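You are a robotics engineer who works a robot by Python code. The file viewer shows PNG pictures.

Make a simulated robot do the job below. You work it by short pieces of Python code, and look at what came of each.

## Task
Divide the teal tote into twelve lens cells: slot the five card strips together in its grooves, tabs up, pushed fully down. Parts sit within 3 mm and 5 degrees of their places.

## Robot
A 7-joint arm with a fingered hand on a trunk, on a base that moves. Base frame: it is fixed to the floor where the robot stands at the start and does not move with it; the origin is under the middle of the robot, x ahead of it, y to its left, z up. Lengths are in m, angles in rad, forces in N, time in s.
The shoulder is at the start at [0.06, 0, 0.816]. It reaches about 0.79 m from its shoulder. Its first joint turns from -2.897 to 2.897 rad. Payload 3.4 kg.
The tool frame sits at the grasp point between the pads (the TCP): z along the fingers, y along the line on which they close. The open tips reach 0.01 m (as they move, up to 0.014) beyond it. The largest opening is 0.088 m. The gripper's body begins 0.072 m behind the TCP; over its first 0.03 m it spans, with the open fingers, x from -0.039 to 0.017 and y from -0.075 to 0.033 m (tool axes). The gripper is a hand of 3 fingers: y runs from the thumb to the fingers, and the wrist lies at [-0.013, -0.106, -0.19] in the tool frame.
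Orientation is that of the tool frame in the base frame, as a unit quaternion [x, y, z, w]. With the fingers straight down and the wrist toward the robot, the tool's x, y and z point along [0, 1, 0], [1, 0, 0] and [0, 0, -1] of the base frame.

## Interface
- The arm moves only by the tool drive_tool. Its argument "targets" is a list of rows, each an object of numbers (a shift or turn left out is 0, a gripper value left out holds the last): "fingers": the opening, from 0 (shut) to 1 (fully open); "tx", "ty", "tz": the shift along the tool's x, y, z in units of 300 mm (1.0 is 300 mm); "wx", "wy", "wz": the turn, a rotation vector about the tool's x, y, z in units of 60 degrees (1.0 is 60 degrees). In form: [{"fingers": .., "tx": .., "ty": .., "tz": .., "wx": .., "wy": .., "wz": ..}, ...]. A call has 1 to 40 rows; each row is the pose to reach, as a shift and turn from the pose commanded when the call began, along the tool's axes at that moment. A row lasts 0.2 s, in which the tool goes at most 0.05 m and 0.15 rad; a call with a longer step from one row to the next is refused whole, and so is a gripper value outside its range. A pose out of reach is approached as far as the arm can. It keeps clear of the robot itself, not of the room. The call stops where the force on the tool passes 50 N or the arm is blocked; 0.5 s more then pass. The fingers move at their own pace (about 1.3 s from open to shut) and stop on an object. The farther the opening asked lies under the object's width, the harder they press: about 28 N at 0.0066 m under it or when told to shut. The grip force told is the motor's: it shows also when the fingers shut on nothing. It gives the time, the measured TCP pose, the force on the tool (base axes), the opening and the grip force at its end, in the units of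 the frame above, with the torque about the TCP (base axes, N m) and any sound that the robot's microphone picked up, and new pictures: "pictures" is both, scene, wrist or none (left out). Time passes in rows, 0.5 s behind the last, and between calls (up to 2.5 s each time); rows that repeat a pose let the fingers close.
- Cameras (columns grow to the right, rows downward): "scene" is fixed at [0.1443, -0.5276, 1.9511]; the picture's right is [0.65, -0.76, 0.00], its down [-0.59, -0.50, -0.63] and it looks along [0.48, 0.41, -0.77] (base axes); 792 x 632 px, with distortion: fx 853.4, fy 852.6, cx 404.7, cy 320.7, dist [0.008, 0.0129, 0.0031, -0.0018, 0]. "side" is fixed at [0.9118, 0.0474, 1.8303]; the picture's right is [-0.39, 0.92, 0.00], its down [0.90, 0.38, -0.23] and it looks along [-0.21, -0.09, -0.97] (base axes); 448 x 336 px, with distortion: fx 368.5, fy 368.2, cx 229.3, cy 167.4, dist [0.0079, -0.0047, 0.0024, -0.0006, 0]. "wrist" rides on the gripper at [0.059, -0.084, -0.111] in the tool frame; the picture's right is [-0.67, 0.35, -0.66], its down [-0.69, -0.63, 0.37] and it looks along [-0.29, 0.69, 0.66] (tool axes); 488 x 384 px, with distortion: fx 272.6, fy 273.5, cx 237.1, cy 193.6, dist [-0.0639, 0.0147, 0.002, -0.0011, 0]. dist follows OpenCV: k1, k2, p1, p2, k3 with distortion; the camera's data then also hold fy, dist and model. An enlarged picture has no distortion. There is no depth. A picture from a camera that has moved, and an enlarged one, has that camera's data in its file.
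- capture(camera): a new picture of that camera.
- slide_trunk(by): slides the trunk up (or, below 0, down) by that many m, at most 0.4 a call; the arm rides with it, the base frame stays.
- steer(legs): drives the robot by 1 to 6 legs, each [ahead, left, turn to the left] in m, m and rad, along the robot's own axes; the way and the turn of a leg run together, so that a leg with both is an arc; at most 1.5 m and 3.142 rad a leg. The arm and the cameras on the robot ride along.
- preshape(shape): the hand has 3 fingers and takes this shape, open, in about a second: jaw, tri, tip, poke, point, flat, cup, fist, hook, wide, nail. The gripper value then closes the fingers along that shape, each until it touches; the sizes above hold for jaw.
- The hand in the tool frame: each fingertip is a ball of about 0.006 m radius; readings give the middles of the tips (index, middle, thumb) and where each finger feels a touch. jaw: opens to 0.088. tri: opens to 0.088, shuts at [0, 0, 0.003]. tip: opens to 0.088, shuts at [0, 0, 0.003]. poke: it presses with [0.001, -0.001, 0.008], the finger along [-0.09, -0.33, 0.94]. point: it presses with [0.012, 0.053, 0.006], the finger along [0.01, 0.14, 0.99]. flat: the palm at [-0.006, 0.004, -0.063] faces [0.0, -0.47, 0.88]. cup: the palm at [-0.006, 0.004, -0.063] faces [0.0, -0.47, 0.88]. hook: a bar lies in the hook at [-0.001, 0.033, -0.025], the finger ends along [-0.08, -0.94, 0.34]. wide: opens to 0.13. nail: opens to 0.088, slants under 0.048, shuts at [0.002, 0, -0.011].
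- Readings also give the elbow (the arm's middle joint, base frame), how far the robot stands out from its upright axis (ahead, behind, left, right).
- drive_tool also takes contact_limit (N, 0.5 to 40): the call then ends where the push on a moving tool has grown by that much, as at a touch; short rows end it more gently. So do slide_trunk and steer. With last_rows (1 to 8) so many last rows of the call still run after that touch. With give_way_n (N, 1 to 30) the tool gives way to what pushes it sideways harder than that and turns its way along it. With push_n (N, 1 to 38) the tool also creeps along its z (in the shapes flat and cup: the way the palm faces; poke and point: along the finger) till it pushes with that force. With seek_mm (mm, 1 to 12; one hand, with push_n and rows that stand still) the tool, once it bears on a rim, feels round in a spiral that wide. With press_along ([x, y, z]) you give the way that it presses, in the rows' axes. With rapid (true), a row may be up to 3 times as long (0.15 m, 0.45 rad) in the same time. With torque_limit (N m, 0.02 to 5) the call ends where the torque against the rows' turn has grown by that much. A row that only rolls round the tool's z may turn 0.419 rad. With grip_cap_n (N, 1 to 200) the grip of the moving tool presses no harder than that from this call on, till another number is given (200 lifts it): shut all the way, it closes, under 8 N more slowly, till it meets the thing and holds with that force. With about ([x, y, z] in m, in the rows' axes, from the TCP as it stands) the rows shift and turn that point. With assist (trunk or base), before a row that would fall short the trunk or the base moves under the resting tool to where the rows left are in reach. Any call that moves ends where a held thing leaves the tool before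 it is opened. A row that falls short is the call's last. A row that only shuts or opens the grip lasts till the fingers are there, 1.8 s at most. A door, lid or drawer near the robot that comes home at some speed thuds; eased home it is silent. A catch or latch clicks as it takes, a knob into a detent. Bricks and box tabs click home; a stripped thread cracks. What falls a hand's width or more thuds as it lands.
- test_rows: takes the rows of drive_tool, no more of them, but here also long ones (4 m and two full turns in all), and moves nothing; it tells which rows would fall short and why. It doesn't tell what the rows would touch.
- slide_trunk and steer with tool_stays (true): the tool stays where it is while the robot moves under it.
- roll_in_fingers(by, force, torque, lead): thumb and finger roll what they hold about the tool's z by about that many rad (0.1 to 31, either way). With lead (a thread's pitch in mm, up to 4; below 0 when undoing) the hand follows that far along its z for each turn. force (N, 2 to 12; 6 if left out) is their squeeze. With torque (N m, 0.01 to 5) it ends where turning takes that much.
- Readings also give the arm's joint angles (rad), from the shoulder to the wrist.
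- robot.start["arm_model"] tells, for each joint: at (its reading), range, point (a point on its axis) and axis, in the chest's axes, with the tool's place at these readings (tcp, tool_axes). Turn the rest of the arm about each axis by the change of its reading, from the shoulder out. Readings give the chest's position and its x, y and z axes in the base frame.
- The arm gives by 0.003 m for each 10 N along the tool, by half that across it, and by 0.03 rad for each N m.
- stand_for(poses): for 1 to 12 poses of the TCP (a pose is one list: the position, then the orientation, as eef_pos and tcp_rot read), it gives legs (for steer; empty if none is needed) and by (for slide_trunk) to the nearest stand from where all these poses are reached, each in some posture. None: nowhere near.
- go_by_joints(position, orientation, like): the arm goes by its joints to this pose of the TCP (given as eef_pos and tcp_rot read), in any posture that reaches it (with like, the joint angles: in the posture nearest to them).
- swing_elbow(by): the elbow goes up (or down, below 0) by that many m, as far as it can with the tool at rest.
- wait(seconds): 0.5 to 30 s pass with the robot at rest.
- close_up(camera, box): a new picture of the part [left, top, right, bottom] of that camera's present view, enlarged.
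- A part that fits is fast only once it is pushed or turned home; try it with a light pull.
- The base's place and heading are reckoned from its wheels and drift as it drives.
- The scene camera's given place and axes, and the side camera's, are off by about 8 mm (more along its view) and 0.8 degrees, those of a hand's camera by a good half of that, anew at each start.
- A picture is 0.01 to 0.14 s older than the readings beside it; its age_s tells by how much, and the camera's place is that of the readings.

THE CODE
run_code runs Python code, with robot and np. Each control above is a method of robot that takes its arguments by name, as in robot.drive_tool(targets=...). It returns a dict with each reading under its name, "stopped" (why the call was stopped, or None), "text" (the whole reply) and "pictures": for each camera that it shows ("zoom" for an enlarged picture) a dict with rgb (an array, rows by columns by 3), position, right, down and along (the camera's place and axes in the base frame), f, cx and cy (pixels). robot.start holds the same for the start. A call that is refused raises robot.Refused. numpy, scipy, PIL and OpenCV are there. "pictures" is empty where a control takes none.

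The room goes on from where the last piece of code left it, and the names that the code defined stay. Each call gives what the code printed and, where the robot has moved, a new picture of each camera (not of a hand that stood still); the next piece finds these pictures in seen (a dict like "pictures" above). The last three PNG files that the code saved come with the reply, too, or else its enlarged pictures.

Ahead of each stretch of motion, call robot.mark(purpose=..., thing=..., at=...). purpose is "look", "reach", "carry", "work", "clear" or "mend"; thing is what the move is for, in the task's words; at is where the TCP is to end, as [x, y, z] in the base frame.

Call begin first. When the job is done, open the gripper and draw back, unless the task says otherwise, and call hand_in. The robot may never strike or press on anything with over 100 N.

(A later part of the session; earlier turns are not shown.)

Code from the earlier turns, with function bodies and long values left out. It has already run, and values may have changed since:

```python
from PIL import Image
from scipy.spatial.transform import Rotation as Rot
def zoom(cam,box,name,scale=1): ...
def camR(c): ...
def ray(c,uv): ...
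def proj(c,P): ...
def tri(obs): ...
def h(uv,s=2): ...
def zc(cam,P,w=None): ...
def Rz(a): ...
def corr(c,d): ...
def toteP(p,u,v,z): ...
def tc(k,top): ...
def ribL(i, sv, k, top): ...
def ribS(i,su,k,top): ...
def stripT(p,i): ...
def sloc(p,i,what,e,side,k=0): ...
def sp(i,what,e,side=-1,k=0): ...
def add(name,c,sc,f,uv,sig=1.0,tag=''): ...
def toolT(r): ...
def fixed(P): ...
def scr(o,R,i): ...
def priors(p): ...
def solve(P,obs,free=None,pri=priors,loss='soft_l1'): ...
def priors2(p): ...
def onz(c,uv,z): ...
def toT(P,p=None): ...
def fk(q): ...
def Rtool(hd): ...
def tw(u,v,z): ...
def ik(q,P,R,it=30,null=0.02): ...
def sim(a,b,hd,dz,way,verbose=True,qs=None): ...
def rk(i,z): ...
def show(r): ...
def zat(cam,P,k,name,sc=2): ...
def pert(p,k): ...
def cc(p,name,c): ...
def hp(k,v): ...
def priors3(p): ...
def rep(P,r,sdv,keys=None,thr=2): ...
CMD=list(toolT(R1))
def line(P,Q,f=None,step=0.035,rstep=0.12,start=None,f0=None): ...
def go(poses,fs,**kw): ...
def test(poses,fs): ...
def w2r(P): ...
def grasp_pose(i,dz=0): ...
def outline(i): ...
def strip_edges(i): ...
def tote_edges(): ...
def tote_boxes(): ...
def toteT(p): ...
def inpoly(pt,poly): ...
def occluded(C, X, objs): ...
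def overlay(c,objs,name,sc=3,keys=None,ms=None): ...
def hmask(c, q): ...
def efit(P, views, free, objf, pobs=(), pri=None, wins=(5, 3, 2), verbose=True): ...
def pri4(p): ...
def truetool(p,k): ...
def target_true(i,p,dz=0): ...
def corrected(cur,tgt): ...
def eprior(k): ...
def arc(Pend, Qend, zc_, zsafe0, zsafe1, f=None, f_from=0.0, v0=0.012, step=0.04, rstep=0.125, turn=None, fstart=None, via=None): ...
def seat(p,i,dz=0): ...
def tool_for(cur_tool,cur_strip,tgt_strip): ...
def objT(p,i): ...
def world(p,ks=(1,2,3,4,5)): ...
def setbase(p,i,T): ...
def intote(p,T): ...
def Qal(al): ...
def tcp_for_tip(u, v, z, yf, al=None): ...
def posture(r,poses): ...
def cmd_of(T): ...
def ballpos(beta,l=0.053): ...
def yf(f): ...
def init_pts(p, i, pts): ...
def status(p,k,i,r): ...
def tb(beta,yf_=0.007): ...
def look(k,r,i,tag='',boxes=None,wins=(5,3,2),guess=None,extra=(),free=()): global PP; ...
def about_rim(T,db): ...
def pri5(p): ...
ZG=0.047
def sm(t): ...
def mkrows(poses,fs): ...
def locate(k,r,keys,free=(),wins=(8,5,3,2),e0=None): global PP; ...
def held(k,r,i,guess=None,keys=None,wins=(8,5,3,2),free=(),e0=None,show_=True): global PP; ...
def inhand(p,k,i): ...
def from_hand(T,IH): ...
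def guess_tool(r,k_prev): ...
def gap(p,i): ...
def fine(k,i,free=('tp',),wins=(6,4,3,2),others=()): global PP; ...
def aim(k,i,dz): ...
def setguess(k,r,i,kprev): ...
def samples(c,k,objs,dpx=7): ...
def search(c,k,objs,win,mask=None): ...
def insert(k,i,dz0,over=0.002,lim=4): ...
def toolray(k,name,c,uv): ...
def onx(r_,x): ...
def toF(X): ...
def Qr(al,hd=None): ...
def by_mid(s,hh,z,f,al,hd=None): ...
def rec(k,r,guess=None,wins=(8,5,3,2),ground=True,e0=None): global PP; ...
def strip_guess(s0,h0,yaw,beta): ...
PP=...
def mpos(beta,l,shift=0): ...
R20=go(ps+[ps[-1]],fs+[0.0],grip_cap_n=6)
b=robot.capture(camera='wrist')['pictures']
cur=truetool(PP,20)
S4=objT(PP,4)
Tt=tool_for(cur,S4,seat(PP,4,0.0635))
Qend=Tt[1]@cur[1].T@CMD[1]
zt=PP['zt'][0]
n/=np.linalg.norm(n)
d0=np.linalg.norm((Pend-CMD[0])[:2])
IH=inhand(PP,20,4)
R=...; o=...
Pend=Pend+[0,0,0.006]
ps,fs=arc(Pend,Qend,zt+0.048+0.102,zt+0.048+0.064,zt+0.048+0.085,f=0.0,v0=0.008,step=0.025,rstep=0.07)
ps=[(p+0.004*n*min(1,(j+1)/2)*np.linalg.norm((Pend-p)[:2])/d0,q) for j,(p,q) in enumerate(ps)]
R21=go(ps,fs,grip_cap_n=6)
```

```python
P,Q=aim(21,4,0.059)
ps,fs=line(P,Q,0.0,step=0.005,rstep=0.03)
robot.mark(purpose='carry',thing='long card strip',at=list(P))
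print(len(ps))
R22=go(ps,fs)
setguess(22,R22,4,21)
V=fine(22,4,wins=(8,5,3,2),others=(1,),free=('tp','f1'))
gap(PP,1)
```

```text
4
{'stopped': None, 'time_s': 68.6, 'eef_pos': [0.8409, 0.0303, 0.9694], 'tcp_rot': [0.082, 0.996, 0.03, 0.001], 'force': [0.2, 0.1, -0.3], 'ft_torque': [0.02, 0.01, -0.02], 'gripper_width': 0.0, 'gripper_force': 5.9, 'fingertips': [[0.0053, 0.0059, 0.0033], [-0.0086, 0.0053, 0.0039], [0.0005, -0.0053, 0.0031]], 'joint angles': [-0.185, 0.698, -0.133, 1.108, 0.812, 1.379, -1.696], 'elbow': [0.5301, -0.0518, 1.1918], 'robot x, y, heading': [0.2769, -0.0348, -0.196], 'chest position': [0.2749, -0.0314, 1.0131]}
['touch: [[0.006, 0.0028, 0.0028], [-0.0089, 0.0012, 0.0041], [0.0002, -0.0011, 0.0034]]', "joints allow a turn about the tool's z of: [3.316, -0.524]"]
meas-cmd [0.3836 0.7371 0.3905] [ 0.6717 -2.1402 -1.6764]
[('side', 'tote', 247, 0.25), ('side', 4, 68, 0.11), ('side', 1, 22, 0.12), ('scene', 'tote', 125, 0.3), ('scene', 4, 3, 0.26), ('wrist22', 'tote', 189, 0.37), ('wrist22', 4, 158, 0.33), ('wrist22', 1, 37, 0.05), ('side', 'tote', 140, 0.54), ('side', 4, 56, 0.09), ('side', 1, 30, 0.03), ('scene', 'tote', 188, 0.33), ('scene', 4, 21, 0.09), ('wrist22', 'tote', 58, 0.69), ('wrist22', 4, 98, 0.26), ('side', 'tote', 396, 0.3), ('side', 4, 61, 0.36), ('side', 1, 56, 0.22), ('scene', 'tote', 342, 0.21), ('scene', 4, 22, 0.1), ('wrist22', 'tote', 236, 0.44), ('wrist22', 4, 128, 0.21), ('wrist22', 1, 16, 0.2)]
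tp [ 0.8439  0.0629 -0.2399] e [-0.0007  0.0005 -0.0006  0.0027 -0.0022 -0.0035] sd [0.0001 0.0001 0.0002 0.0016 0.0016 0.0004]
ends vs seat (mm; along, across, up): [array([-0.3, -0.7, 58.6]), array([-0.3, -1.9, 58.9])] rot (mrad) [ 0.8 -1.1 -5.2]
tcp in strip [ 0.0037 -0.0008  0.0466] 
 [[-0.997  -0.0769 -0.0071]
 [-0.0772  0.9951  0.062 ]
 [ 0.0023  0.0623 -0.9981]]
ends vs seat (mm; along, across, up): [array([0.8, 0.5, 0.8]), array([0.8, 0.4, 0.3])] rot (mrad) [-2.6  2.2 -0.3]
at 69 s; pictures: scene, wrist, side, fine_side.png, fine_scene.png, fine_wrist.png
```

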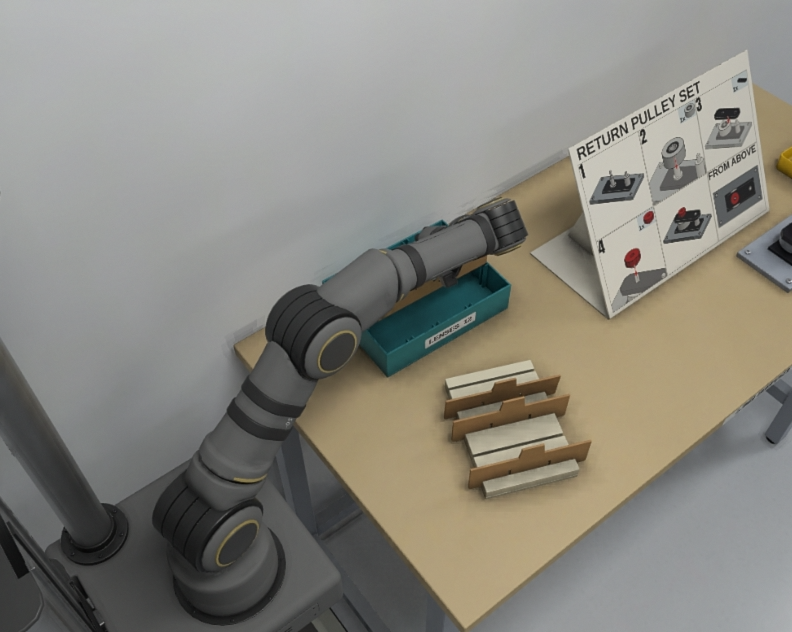

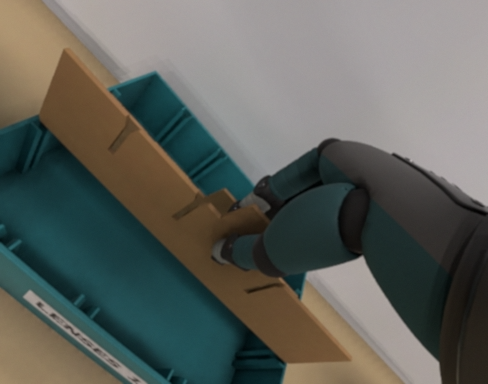

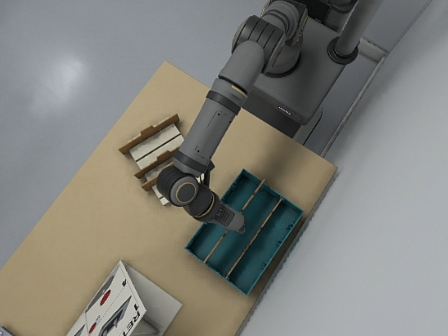

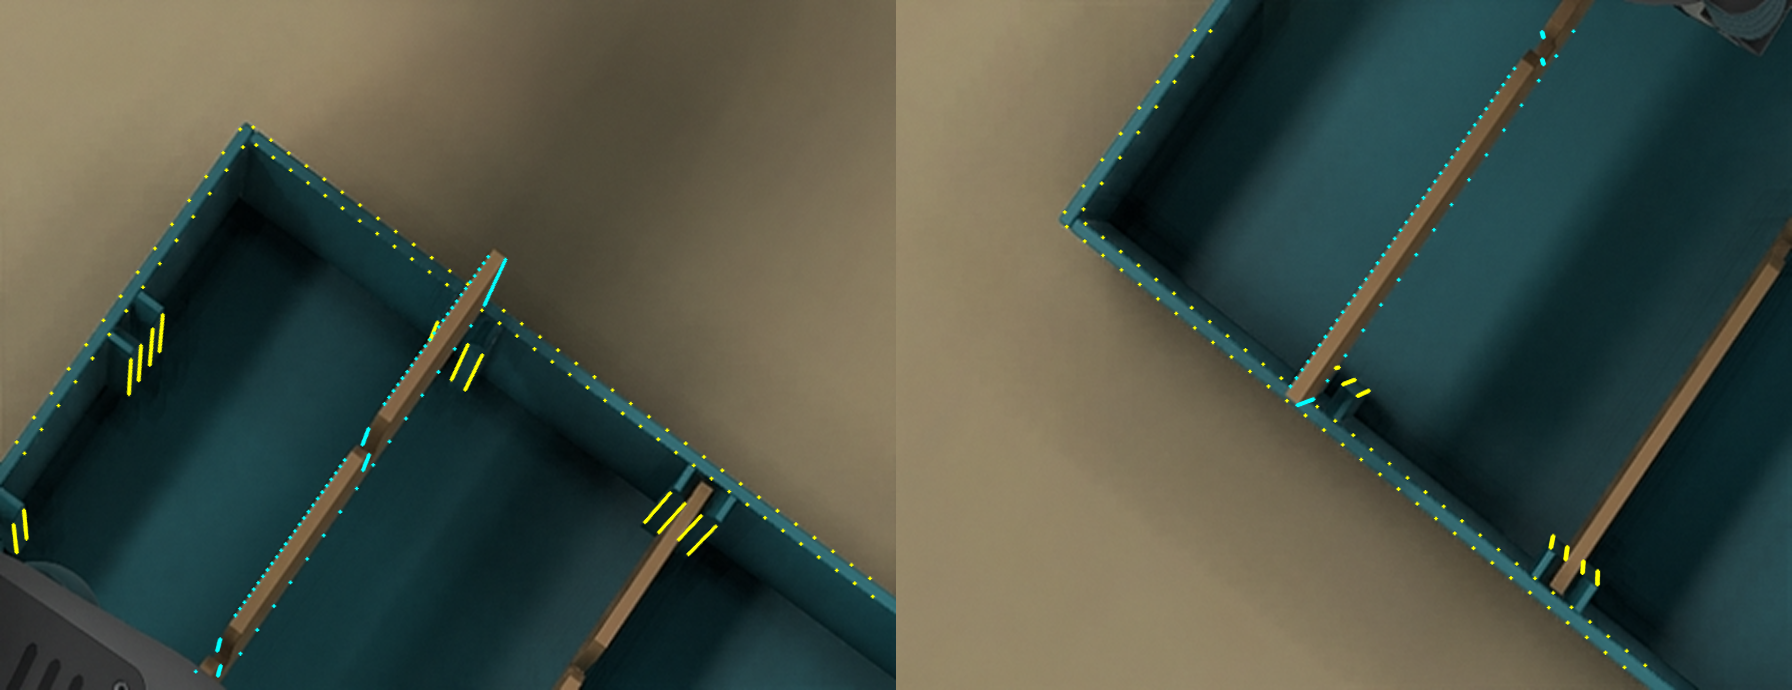

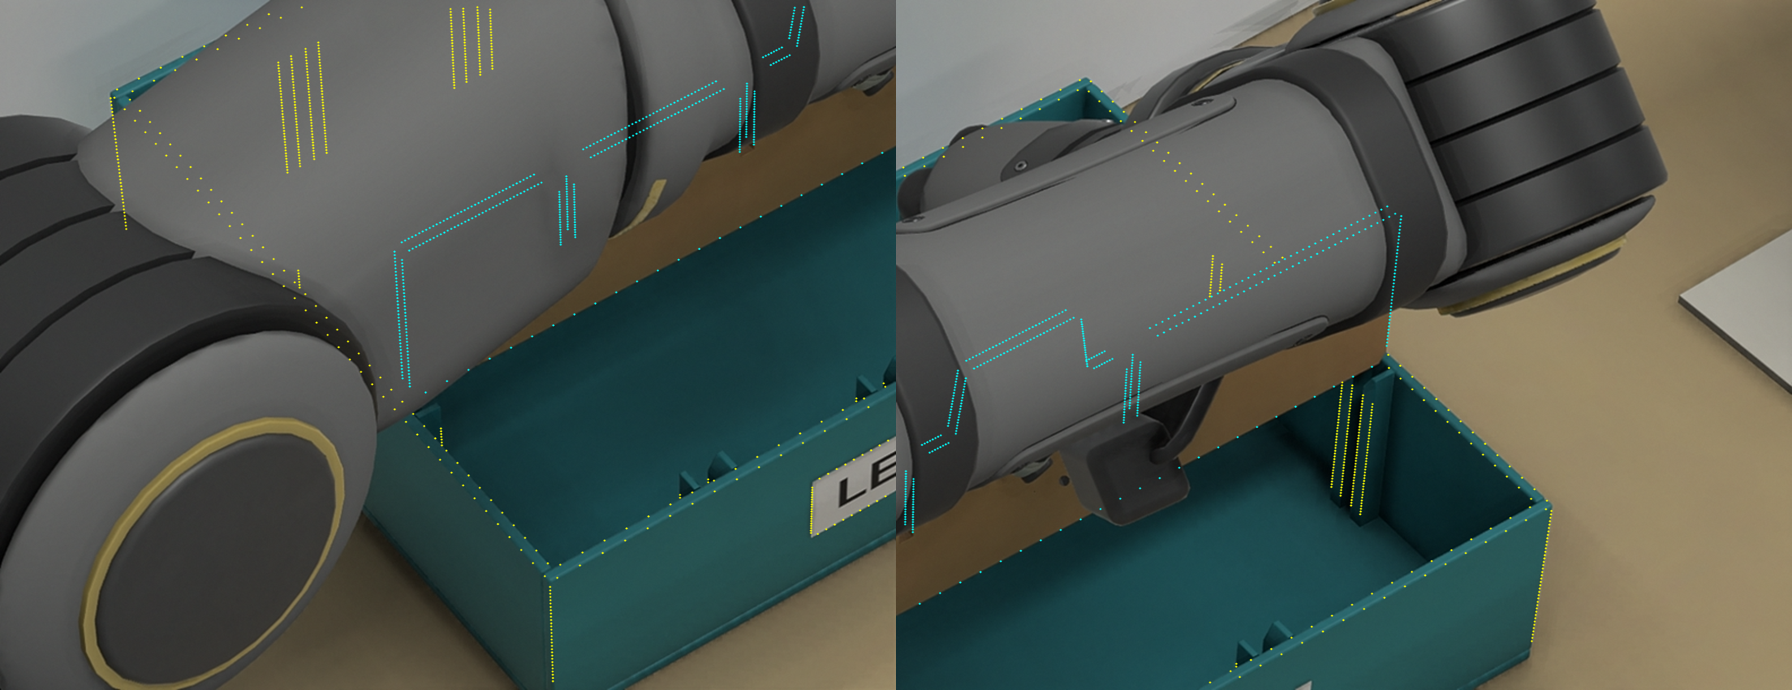

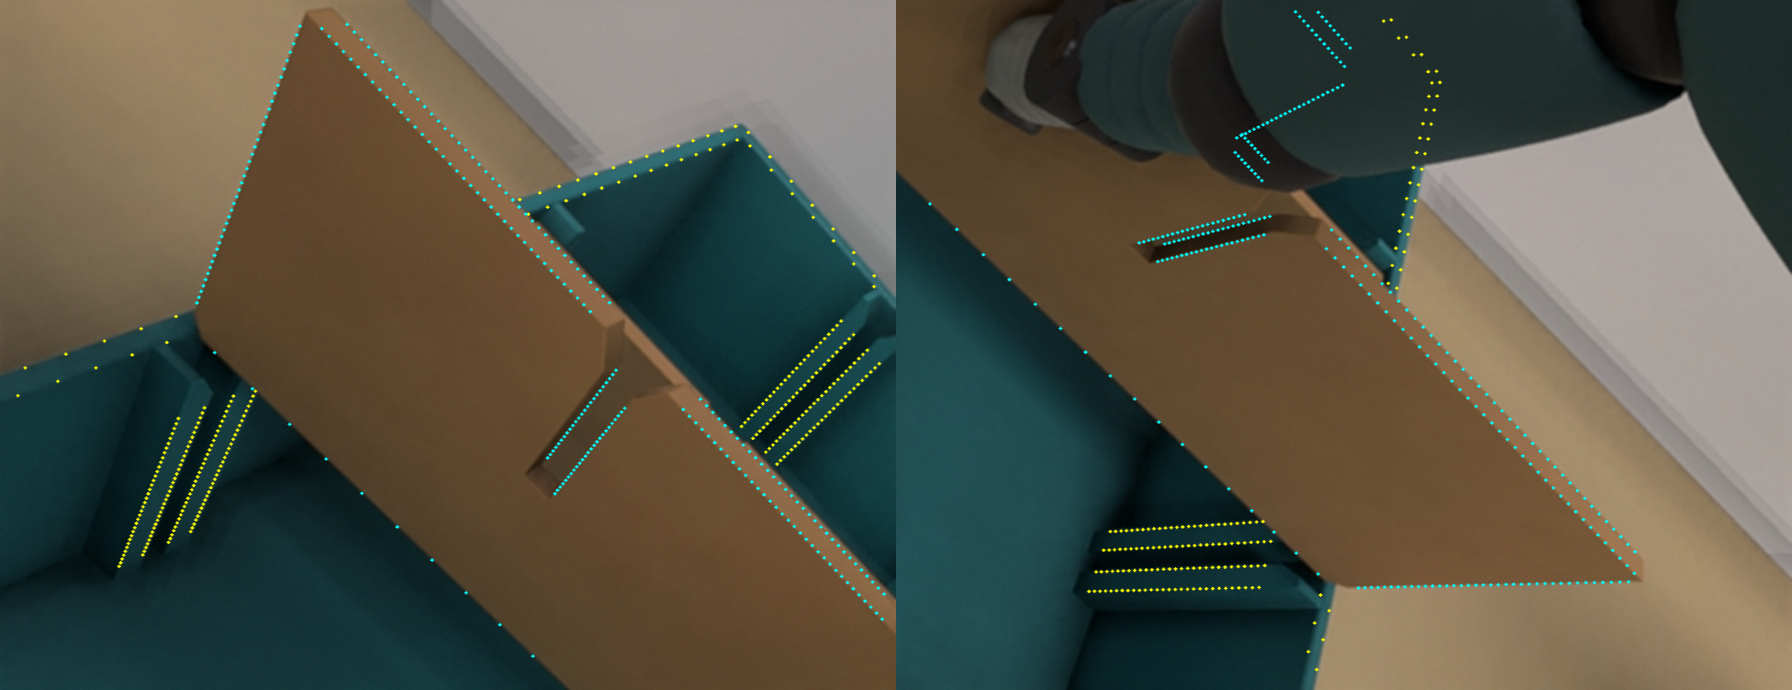

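```python
R23=insert(22,4,0.0588)
setguess(23,R23,4,22)
V=fine(23,4,wins=(8,5,3,2),others=(1,))
```

```text
{'stopped': "stopped in row 17: the force on the tool changed by as much as was asked; the commanded pose now lies on the row's line, as far along as the tool got", 'time_s': 72.8, 'eef_pos': [0.8419, 0.0313, 0.9099], 'tcp_rot': [0.076, 0.997, 0.03, 0.0], 'force': [1.0, 0.1, 2.5], 'ft_torque': [-0.03, -0.01, 0.0], 'gripper_width': 0.0, 'gripper_force': 5.6, 'fingertips': [[0.0053, 0.0059, 0.0033], [-0.0086, 0.0053, 0.0039], [0.0005, -0.0053, 0.0031]], 'joint angles': [-0.173, 0.763, -0.103, 1.192, 0.826, 1.269, -1.803], 'elbow': [0.5383, -0.0514, 1.1782], 'robot x, y, heading': [0.2769, -0.0348, -0.196], 'chest position': [0.2747, -0.0314, 1.013]}
['touch: [[0.0057, 0.0026, 0.0038], [-0.009, 0.0011, 0.0041], [0.0001, -0.0015, 0.0037]]', "joints allow a turn about the tool's z of: [3.316, -0.524]", "stopped in row 17: the force on the tool changed by as much as was asked; the commanded pose now lies on the row's line, as far along as the tool got"]
meas-cmd [0. 0. 0.] [0. 0. 0.]
[('side', 'tote', 293, 0.23), ('side', 4, 54, 0.27), ('side', 1, 24, 0.34), ('scene', 'tote', 111, 0.18), ('wrist23', 'tote', 28, 1.78), ('wrist23', 4, 102, 0.38), ('wrist23', 1, 27, 0.38), ('side', 'tote', 156, 0.43), ('side', 4, 35, 0.04), ('side', 1, 36, 0.31), ('scene', 'tote', 191, 0.19), ('scene', 4, 1, 2.16), ('scene', 1, 12, 1.77), ('wrist23', 'tote', 93, 0.25), ('wrist23', 4, 63, 0.44), ('wrist23', 1, 5, 2.0), ('side', 'tote', 410, 0.31), ('side', 4, 16, 0.36), ('side', 1, 60, 0.22), ('scene', 'tote', 367, 0.26), ('scene', 1, 10, 1.1), ('wrist23', 'tote', 271, 0.28), ('wrist23', 4, 59, 0.3), ('wrist23', 1, 29, 0.38)]
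tp [ 0.844   0.0629 -0.2406] e [ 0.0002  0.0003  0.0006  0.0043 -0.0008  0.0029] sd [0.0001 0.0002 0.0001 0.0048 0.0014 0.0006]
ends vs seat (mm; along, across, up): [array([ 0.7, -0.9,  0.3]), array([ 0.7, -0.2, -0.1])] rot (mrad) [-16.1   1.5   2.7]
tcp in strip [ 0.0041 -0.0011  0.0469] 
 [[-0.9961 -0.0883 -0.0085]
 [-0.0887  0.9929  0.0796]
 [ 0.0014  0.0801 -0.9968]]
at 73 s; pictures: scene, wrist, side, fine_side.png, fine_scene.png, fine_wrist.png
```

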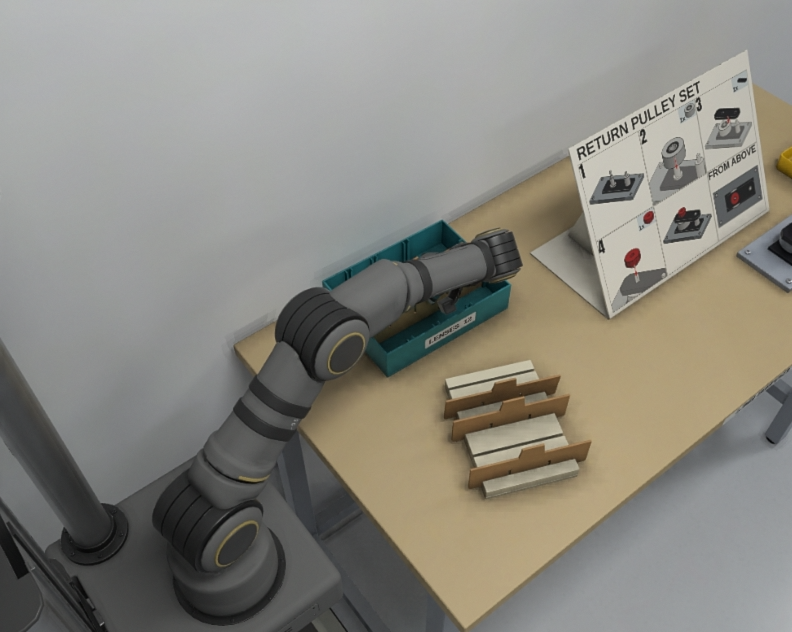

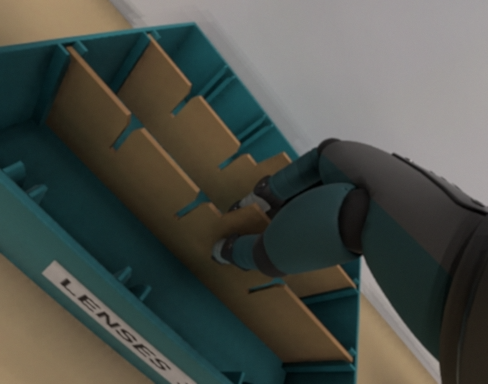

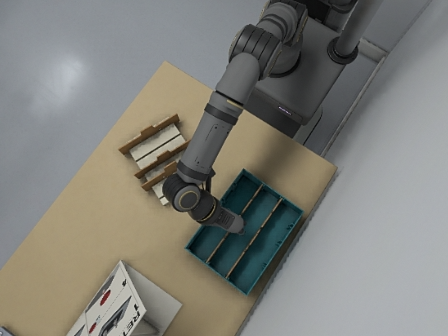

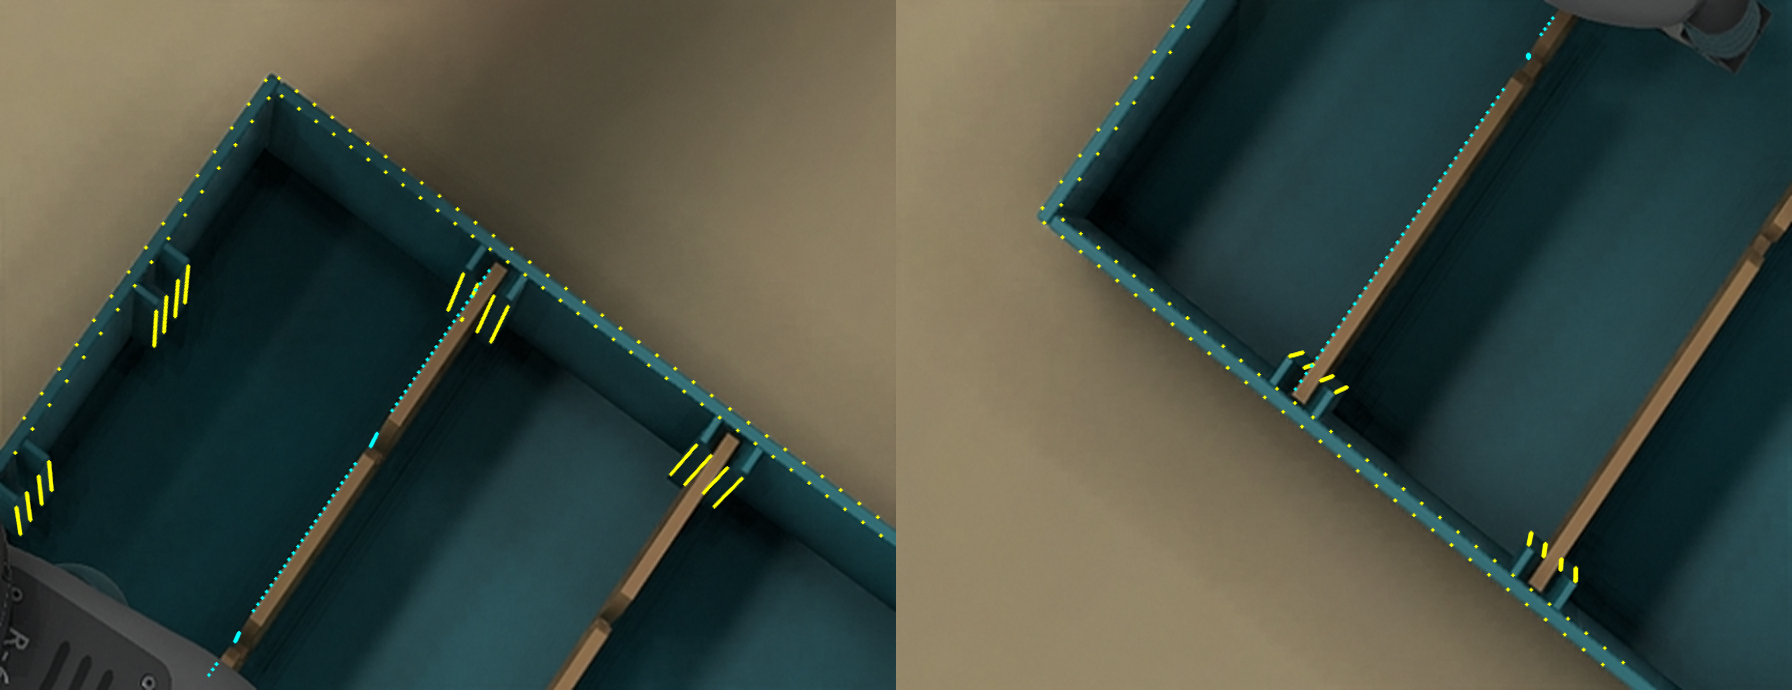

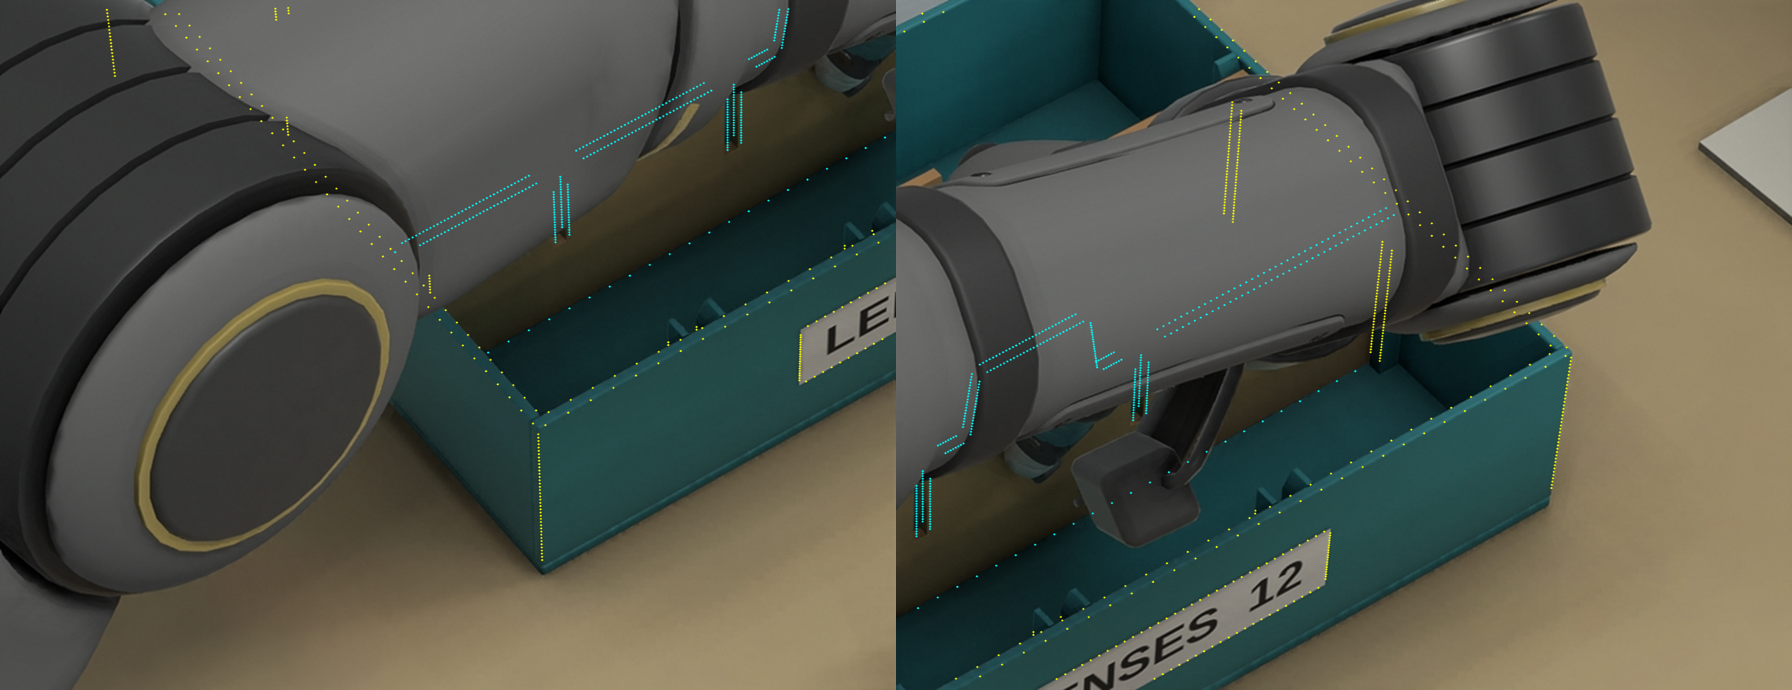

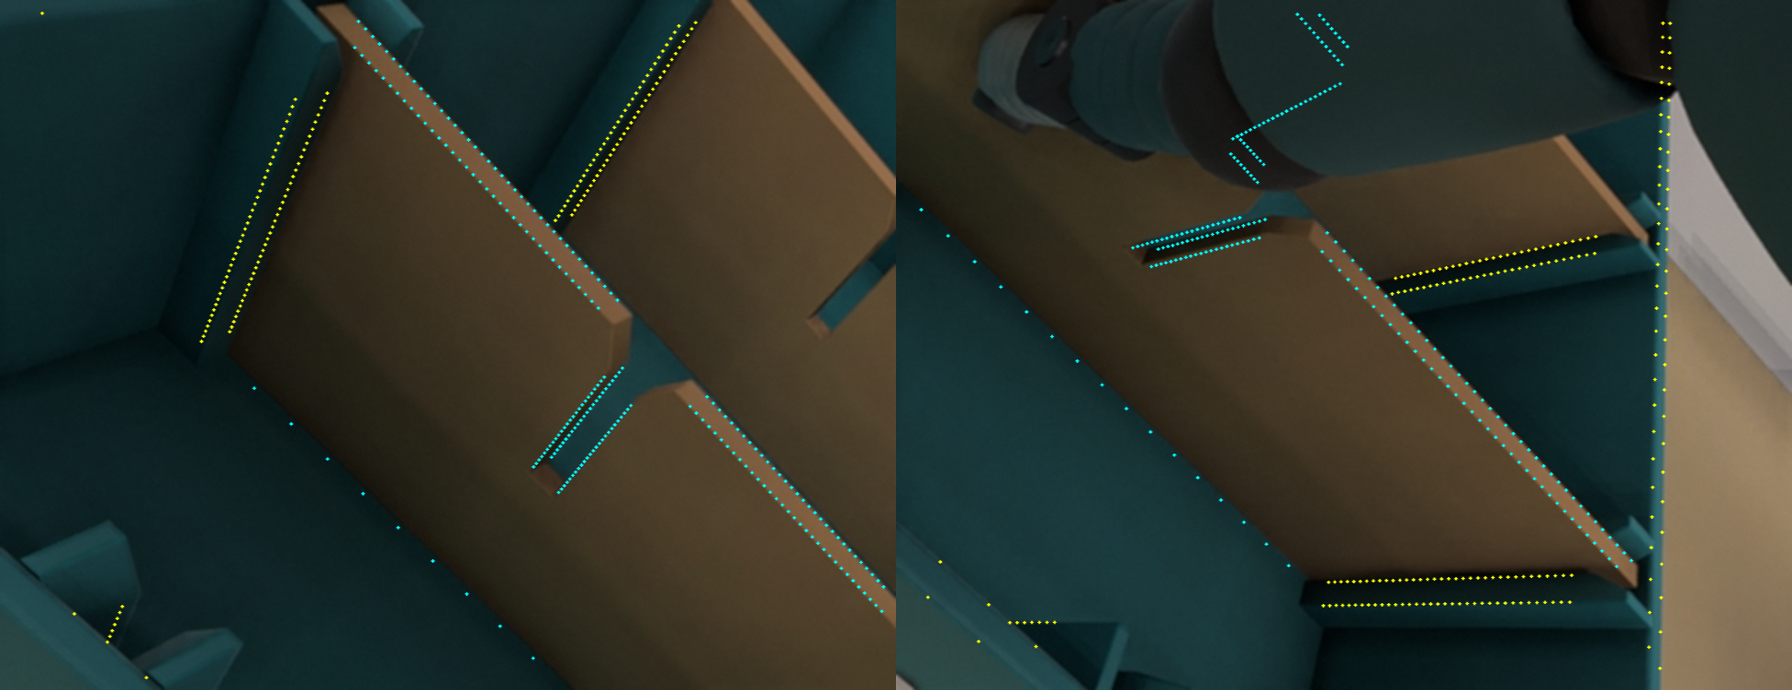

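```python
robot.mark(purpose='clear',thing='long card strip',at=list(CMD[0]+[0,0,0.042]))
r=go([(CMD[0]+[0,0,0.0015],CMD[1])]*2+line(CMD[0]+[0,0,0.042],CMD[1],step=0.016)[0],[0.17]*6)
setbase(PP,4,objT(PP,4))
print(PP['s2'],PP['s3'],PP['s5'],ZG)
P,Q=target_true(2,PP,0.046)
ps,fs=arc(P,Q,zt+0.118,zt+0.097,zt+0.103,f=0.16,v0=0.015,step=0.04)
test(ps,fs); posture(r,ps[::3]+[ps[-1]]); print(len(ps),toT(P,PP))
```

```text
{'stopped': None, 'time_s': 74.5, 'eef_pos': [0.8416, 0.0309, 0.953], 'tcp_rot': [0.078, 0.997, 0.031, -0.001], 'force': [-0.2, 0.7, -0.4], 'ft_torque': [0.03, 0.02, -0.04], 'gripper_width': 0.0159, 'gripper_force': 0.0, 'fingertips': [[0.0049, 0.0132, 0.0025], [-0.0089, 0.0134, 0.0033], [-0.0001, -0.0137, 0.0024]], 'joint angles': [-0.169, 0.717, -0.105, 1.127, 0.799, 1.349, -1.723], 'elbow': [0.5311, -0.0536, 1.1886], 'robot x, y, heading': [0.2769, -0.0348, -0.196], 'chest position': [0.2748, -0.0314, 1.013]}
["joints allow a turn about the tool's z of: [3.316, -0.524]"]
meas-cmd [-0.3 -0.4  1.1] [ 2.1441  1.9603 -3.9246]
[ 0.7727 -0.1649 -0.5945 -0.0011 -0.0002] [ 0.7504 -0.1981 -0.5944 -0.0014 -0.0003] [ 0.7056 -0.2643 -0.5949 -0.0007 -0.0001] 0.047
every row is in reach
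fingertips at the last pose, as now bent (base frame): [[0.775, -0.149, 0.956], [0.787, -0.157, 0.956], [0.764, -0.175, 0.957]]
[-0.16  0.69 -0.11  1.13  0.79  1.36 -1.71] 0.0000 elbow [-0.281 -0.189  0.331] wrist [ 0.027 -0.154  0.288] 0.520
[-0.05  0.52 -0.19  1.36  0.8   1.33 -1.73] 0.0000 elbow [-0.312 -0.217  0.362] wrist [-0.006 -0.246  0.305] 0.489
[ 0.08  0.45 -0.28  1.48  0.81  1.29 -1.78] 0.0000 elbow [-0.326 -0.239  0.372] wrist [-0.038 -0.333  0.298] 0.469
[ 0.09  0.46 -0.28  1.5   0.82  1.27 -1.8 ] 0.0000 elbow [-0.325 -0.242  0.371] wrist [-0.041 -0.341  0.288] 0.465
8 [-0.0157 -0.2373  0.0978]
at 74 s; pictures: scene, wrist, side
```

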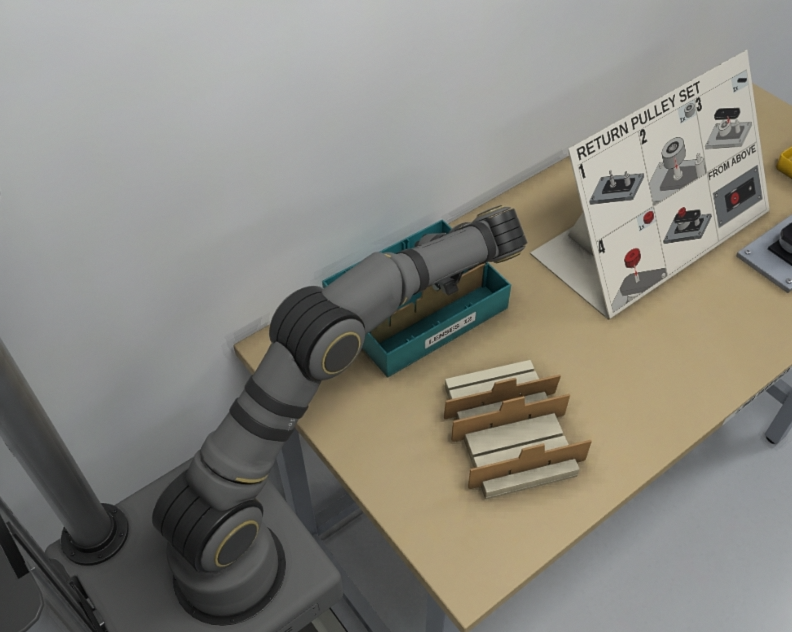

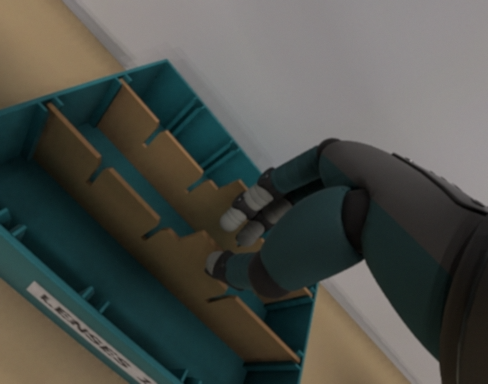

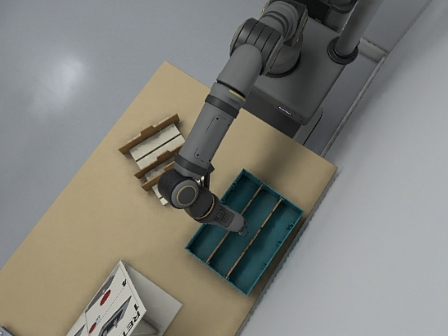

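```python
robot.mark(purpose='reach',thing='short card strip',at=list(target_true(2,PP)[0]))
R24=go(ps,fs)
V=locate(24,R24,['tote',1,4,2,3],free=('f2',))
status(PP,24,2,R24)
print('f2',PP['f2']); o,R=objT(PP,2); so,sR=stripT(PP,2); print(sR.T@(o-so),Rot.from_matrix(sR.T@R).as_rotvec())
```

```text
{'stopped': None, 'time_s': 76.8, 'eef_pos': [0.7705, -0.1623, 0.9607], 'tcp_rot': [0.295, 0.956, -0.001, -0.003], 'force': [0.3, 0.2, -0.2], 'ft_torque': [-0.02, 0.04, 0.0], 'gripper_width': 0.0149, 'gripper_force': 0.0, 'fingertips': [[0.0049, 0.0132, 0.0025], [-0.0096, 0.0126, 0.0028], [-0.0001, -0.0137, 0.0024]], 'joint angles': [0.115, 0.452, -0.251, 1.51, 0.796, 1.265, -1.785], 'elbow': [0.464, -0.0971, 1.2332], 'robot x, y, heading': [0.2769, -0.0348, -0.196], 'chest position': [0.2746, -0.0317, 1.0131]}
["joints allow a turn about the tool's z of: [1.047, -1.047]"]
meas-cmd [-1.7011  1.4932  2.4845] [-0.1548  6.3196 -4.0825]
n2 258.1 258.2 195.7 (385, 488, 3)
n4 393.4 377.9 96.4 (385, 488, 3)
n3 1276.1 431.7 184.4 (333, 448, 3)
[('wrist24', 'tote', 168, 0.3), ('wrist24', 1, 24, 0.33), ('wrist24', 4, 36, 0.21), ('wrist24', 2, 47, 0.12), ('wrist24', 3, 58, 0.14), ('wrist24', 'tote', 53, 0.29), ('wrist24', 4, 2, 0.11), ('wrist24', 2, 103, 0.11), ('wrist24', 3, 88, 0.14), ('side', 'tote', 56, 0.36), ('side', 2, 54, 0.13), ('side', 3, 47, 0.24)]
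e [ 0.0003  0.0007 -0.0003 -0.0001 -0.0015  0.0018] [0.0001 0.0001 0.0002 0.0014 0.0019 0.0008]
strip in tote [-0.0148 -0.2374  0.005 ] 
 [[ 0.9384  0.3443 -0.0303]
 [-0.3457  0.9346 -0.0836]
 [-0.0004  0.0889  0.996 ]]
tool axes in strip
 [[-1.      0.0034 -0.0034]
 [ 0.0037  0.9958 -0.0918]
 [ 0.0031 -0.0918 -0.9958]] 
tcp in strip [-0.0041  0.009   0.0945]  tcp in tote [-0.0183 -0.2355  0.0999]
tip in strip [-0.0089  0.0219  0.0908] tote [-0.0183 -0.2214  0.0974]
tip in strip [0.0056 0.0213 0.0905] tote [-0.005  -0.227   0.0971]
tip in strip [-0.004  -0.0049  0.0934] tote [-0.023  -0.2484  0.0976]
f2 [-0.0005  0.0002 -0.0004  0.0526  0.0004  0.0011]
[-0.0001  0.0008  0.0003] [0.0901 0.0007 0.001 ]
at 77 s; pictures: scene, wrist, side, n4.png, n3.png, n2.png
```

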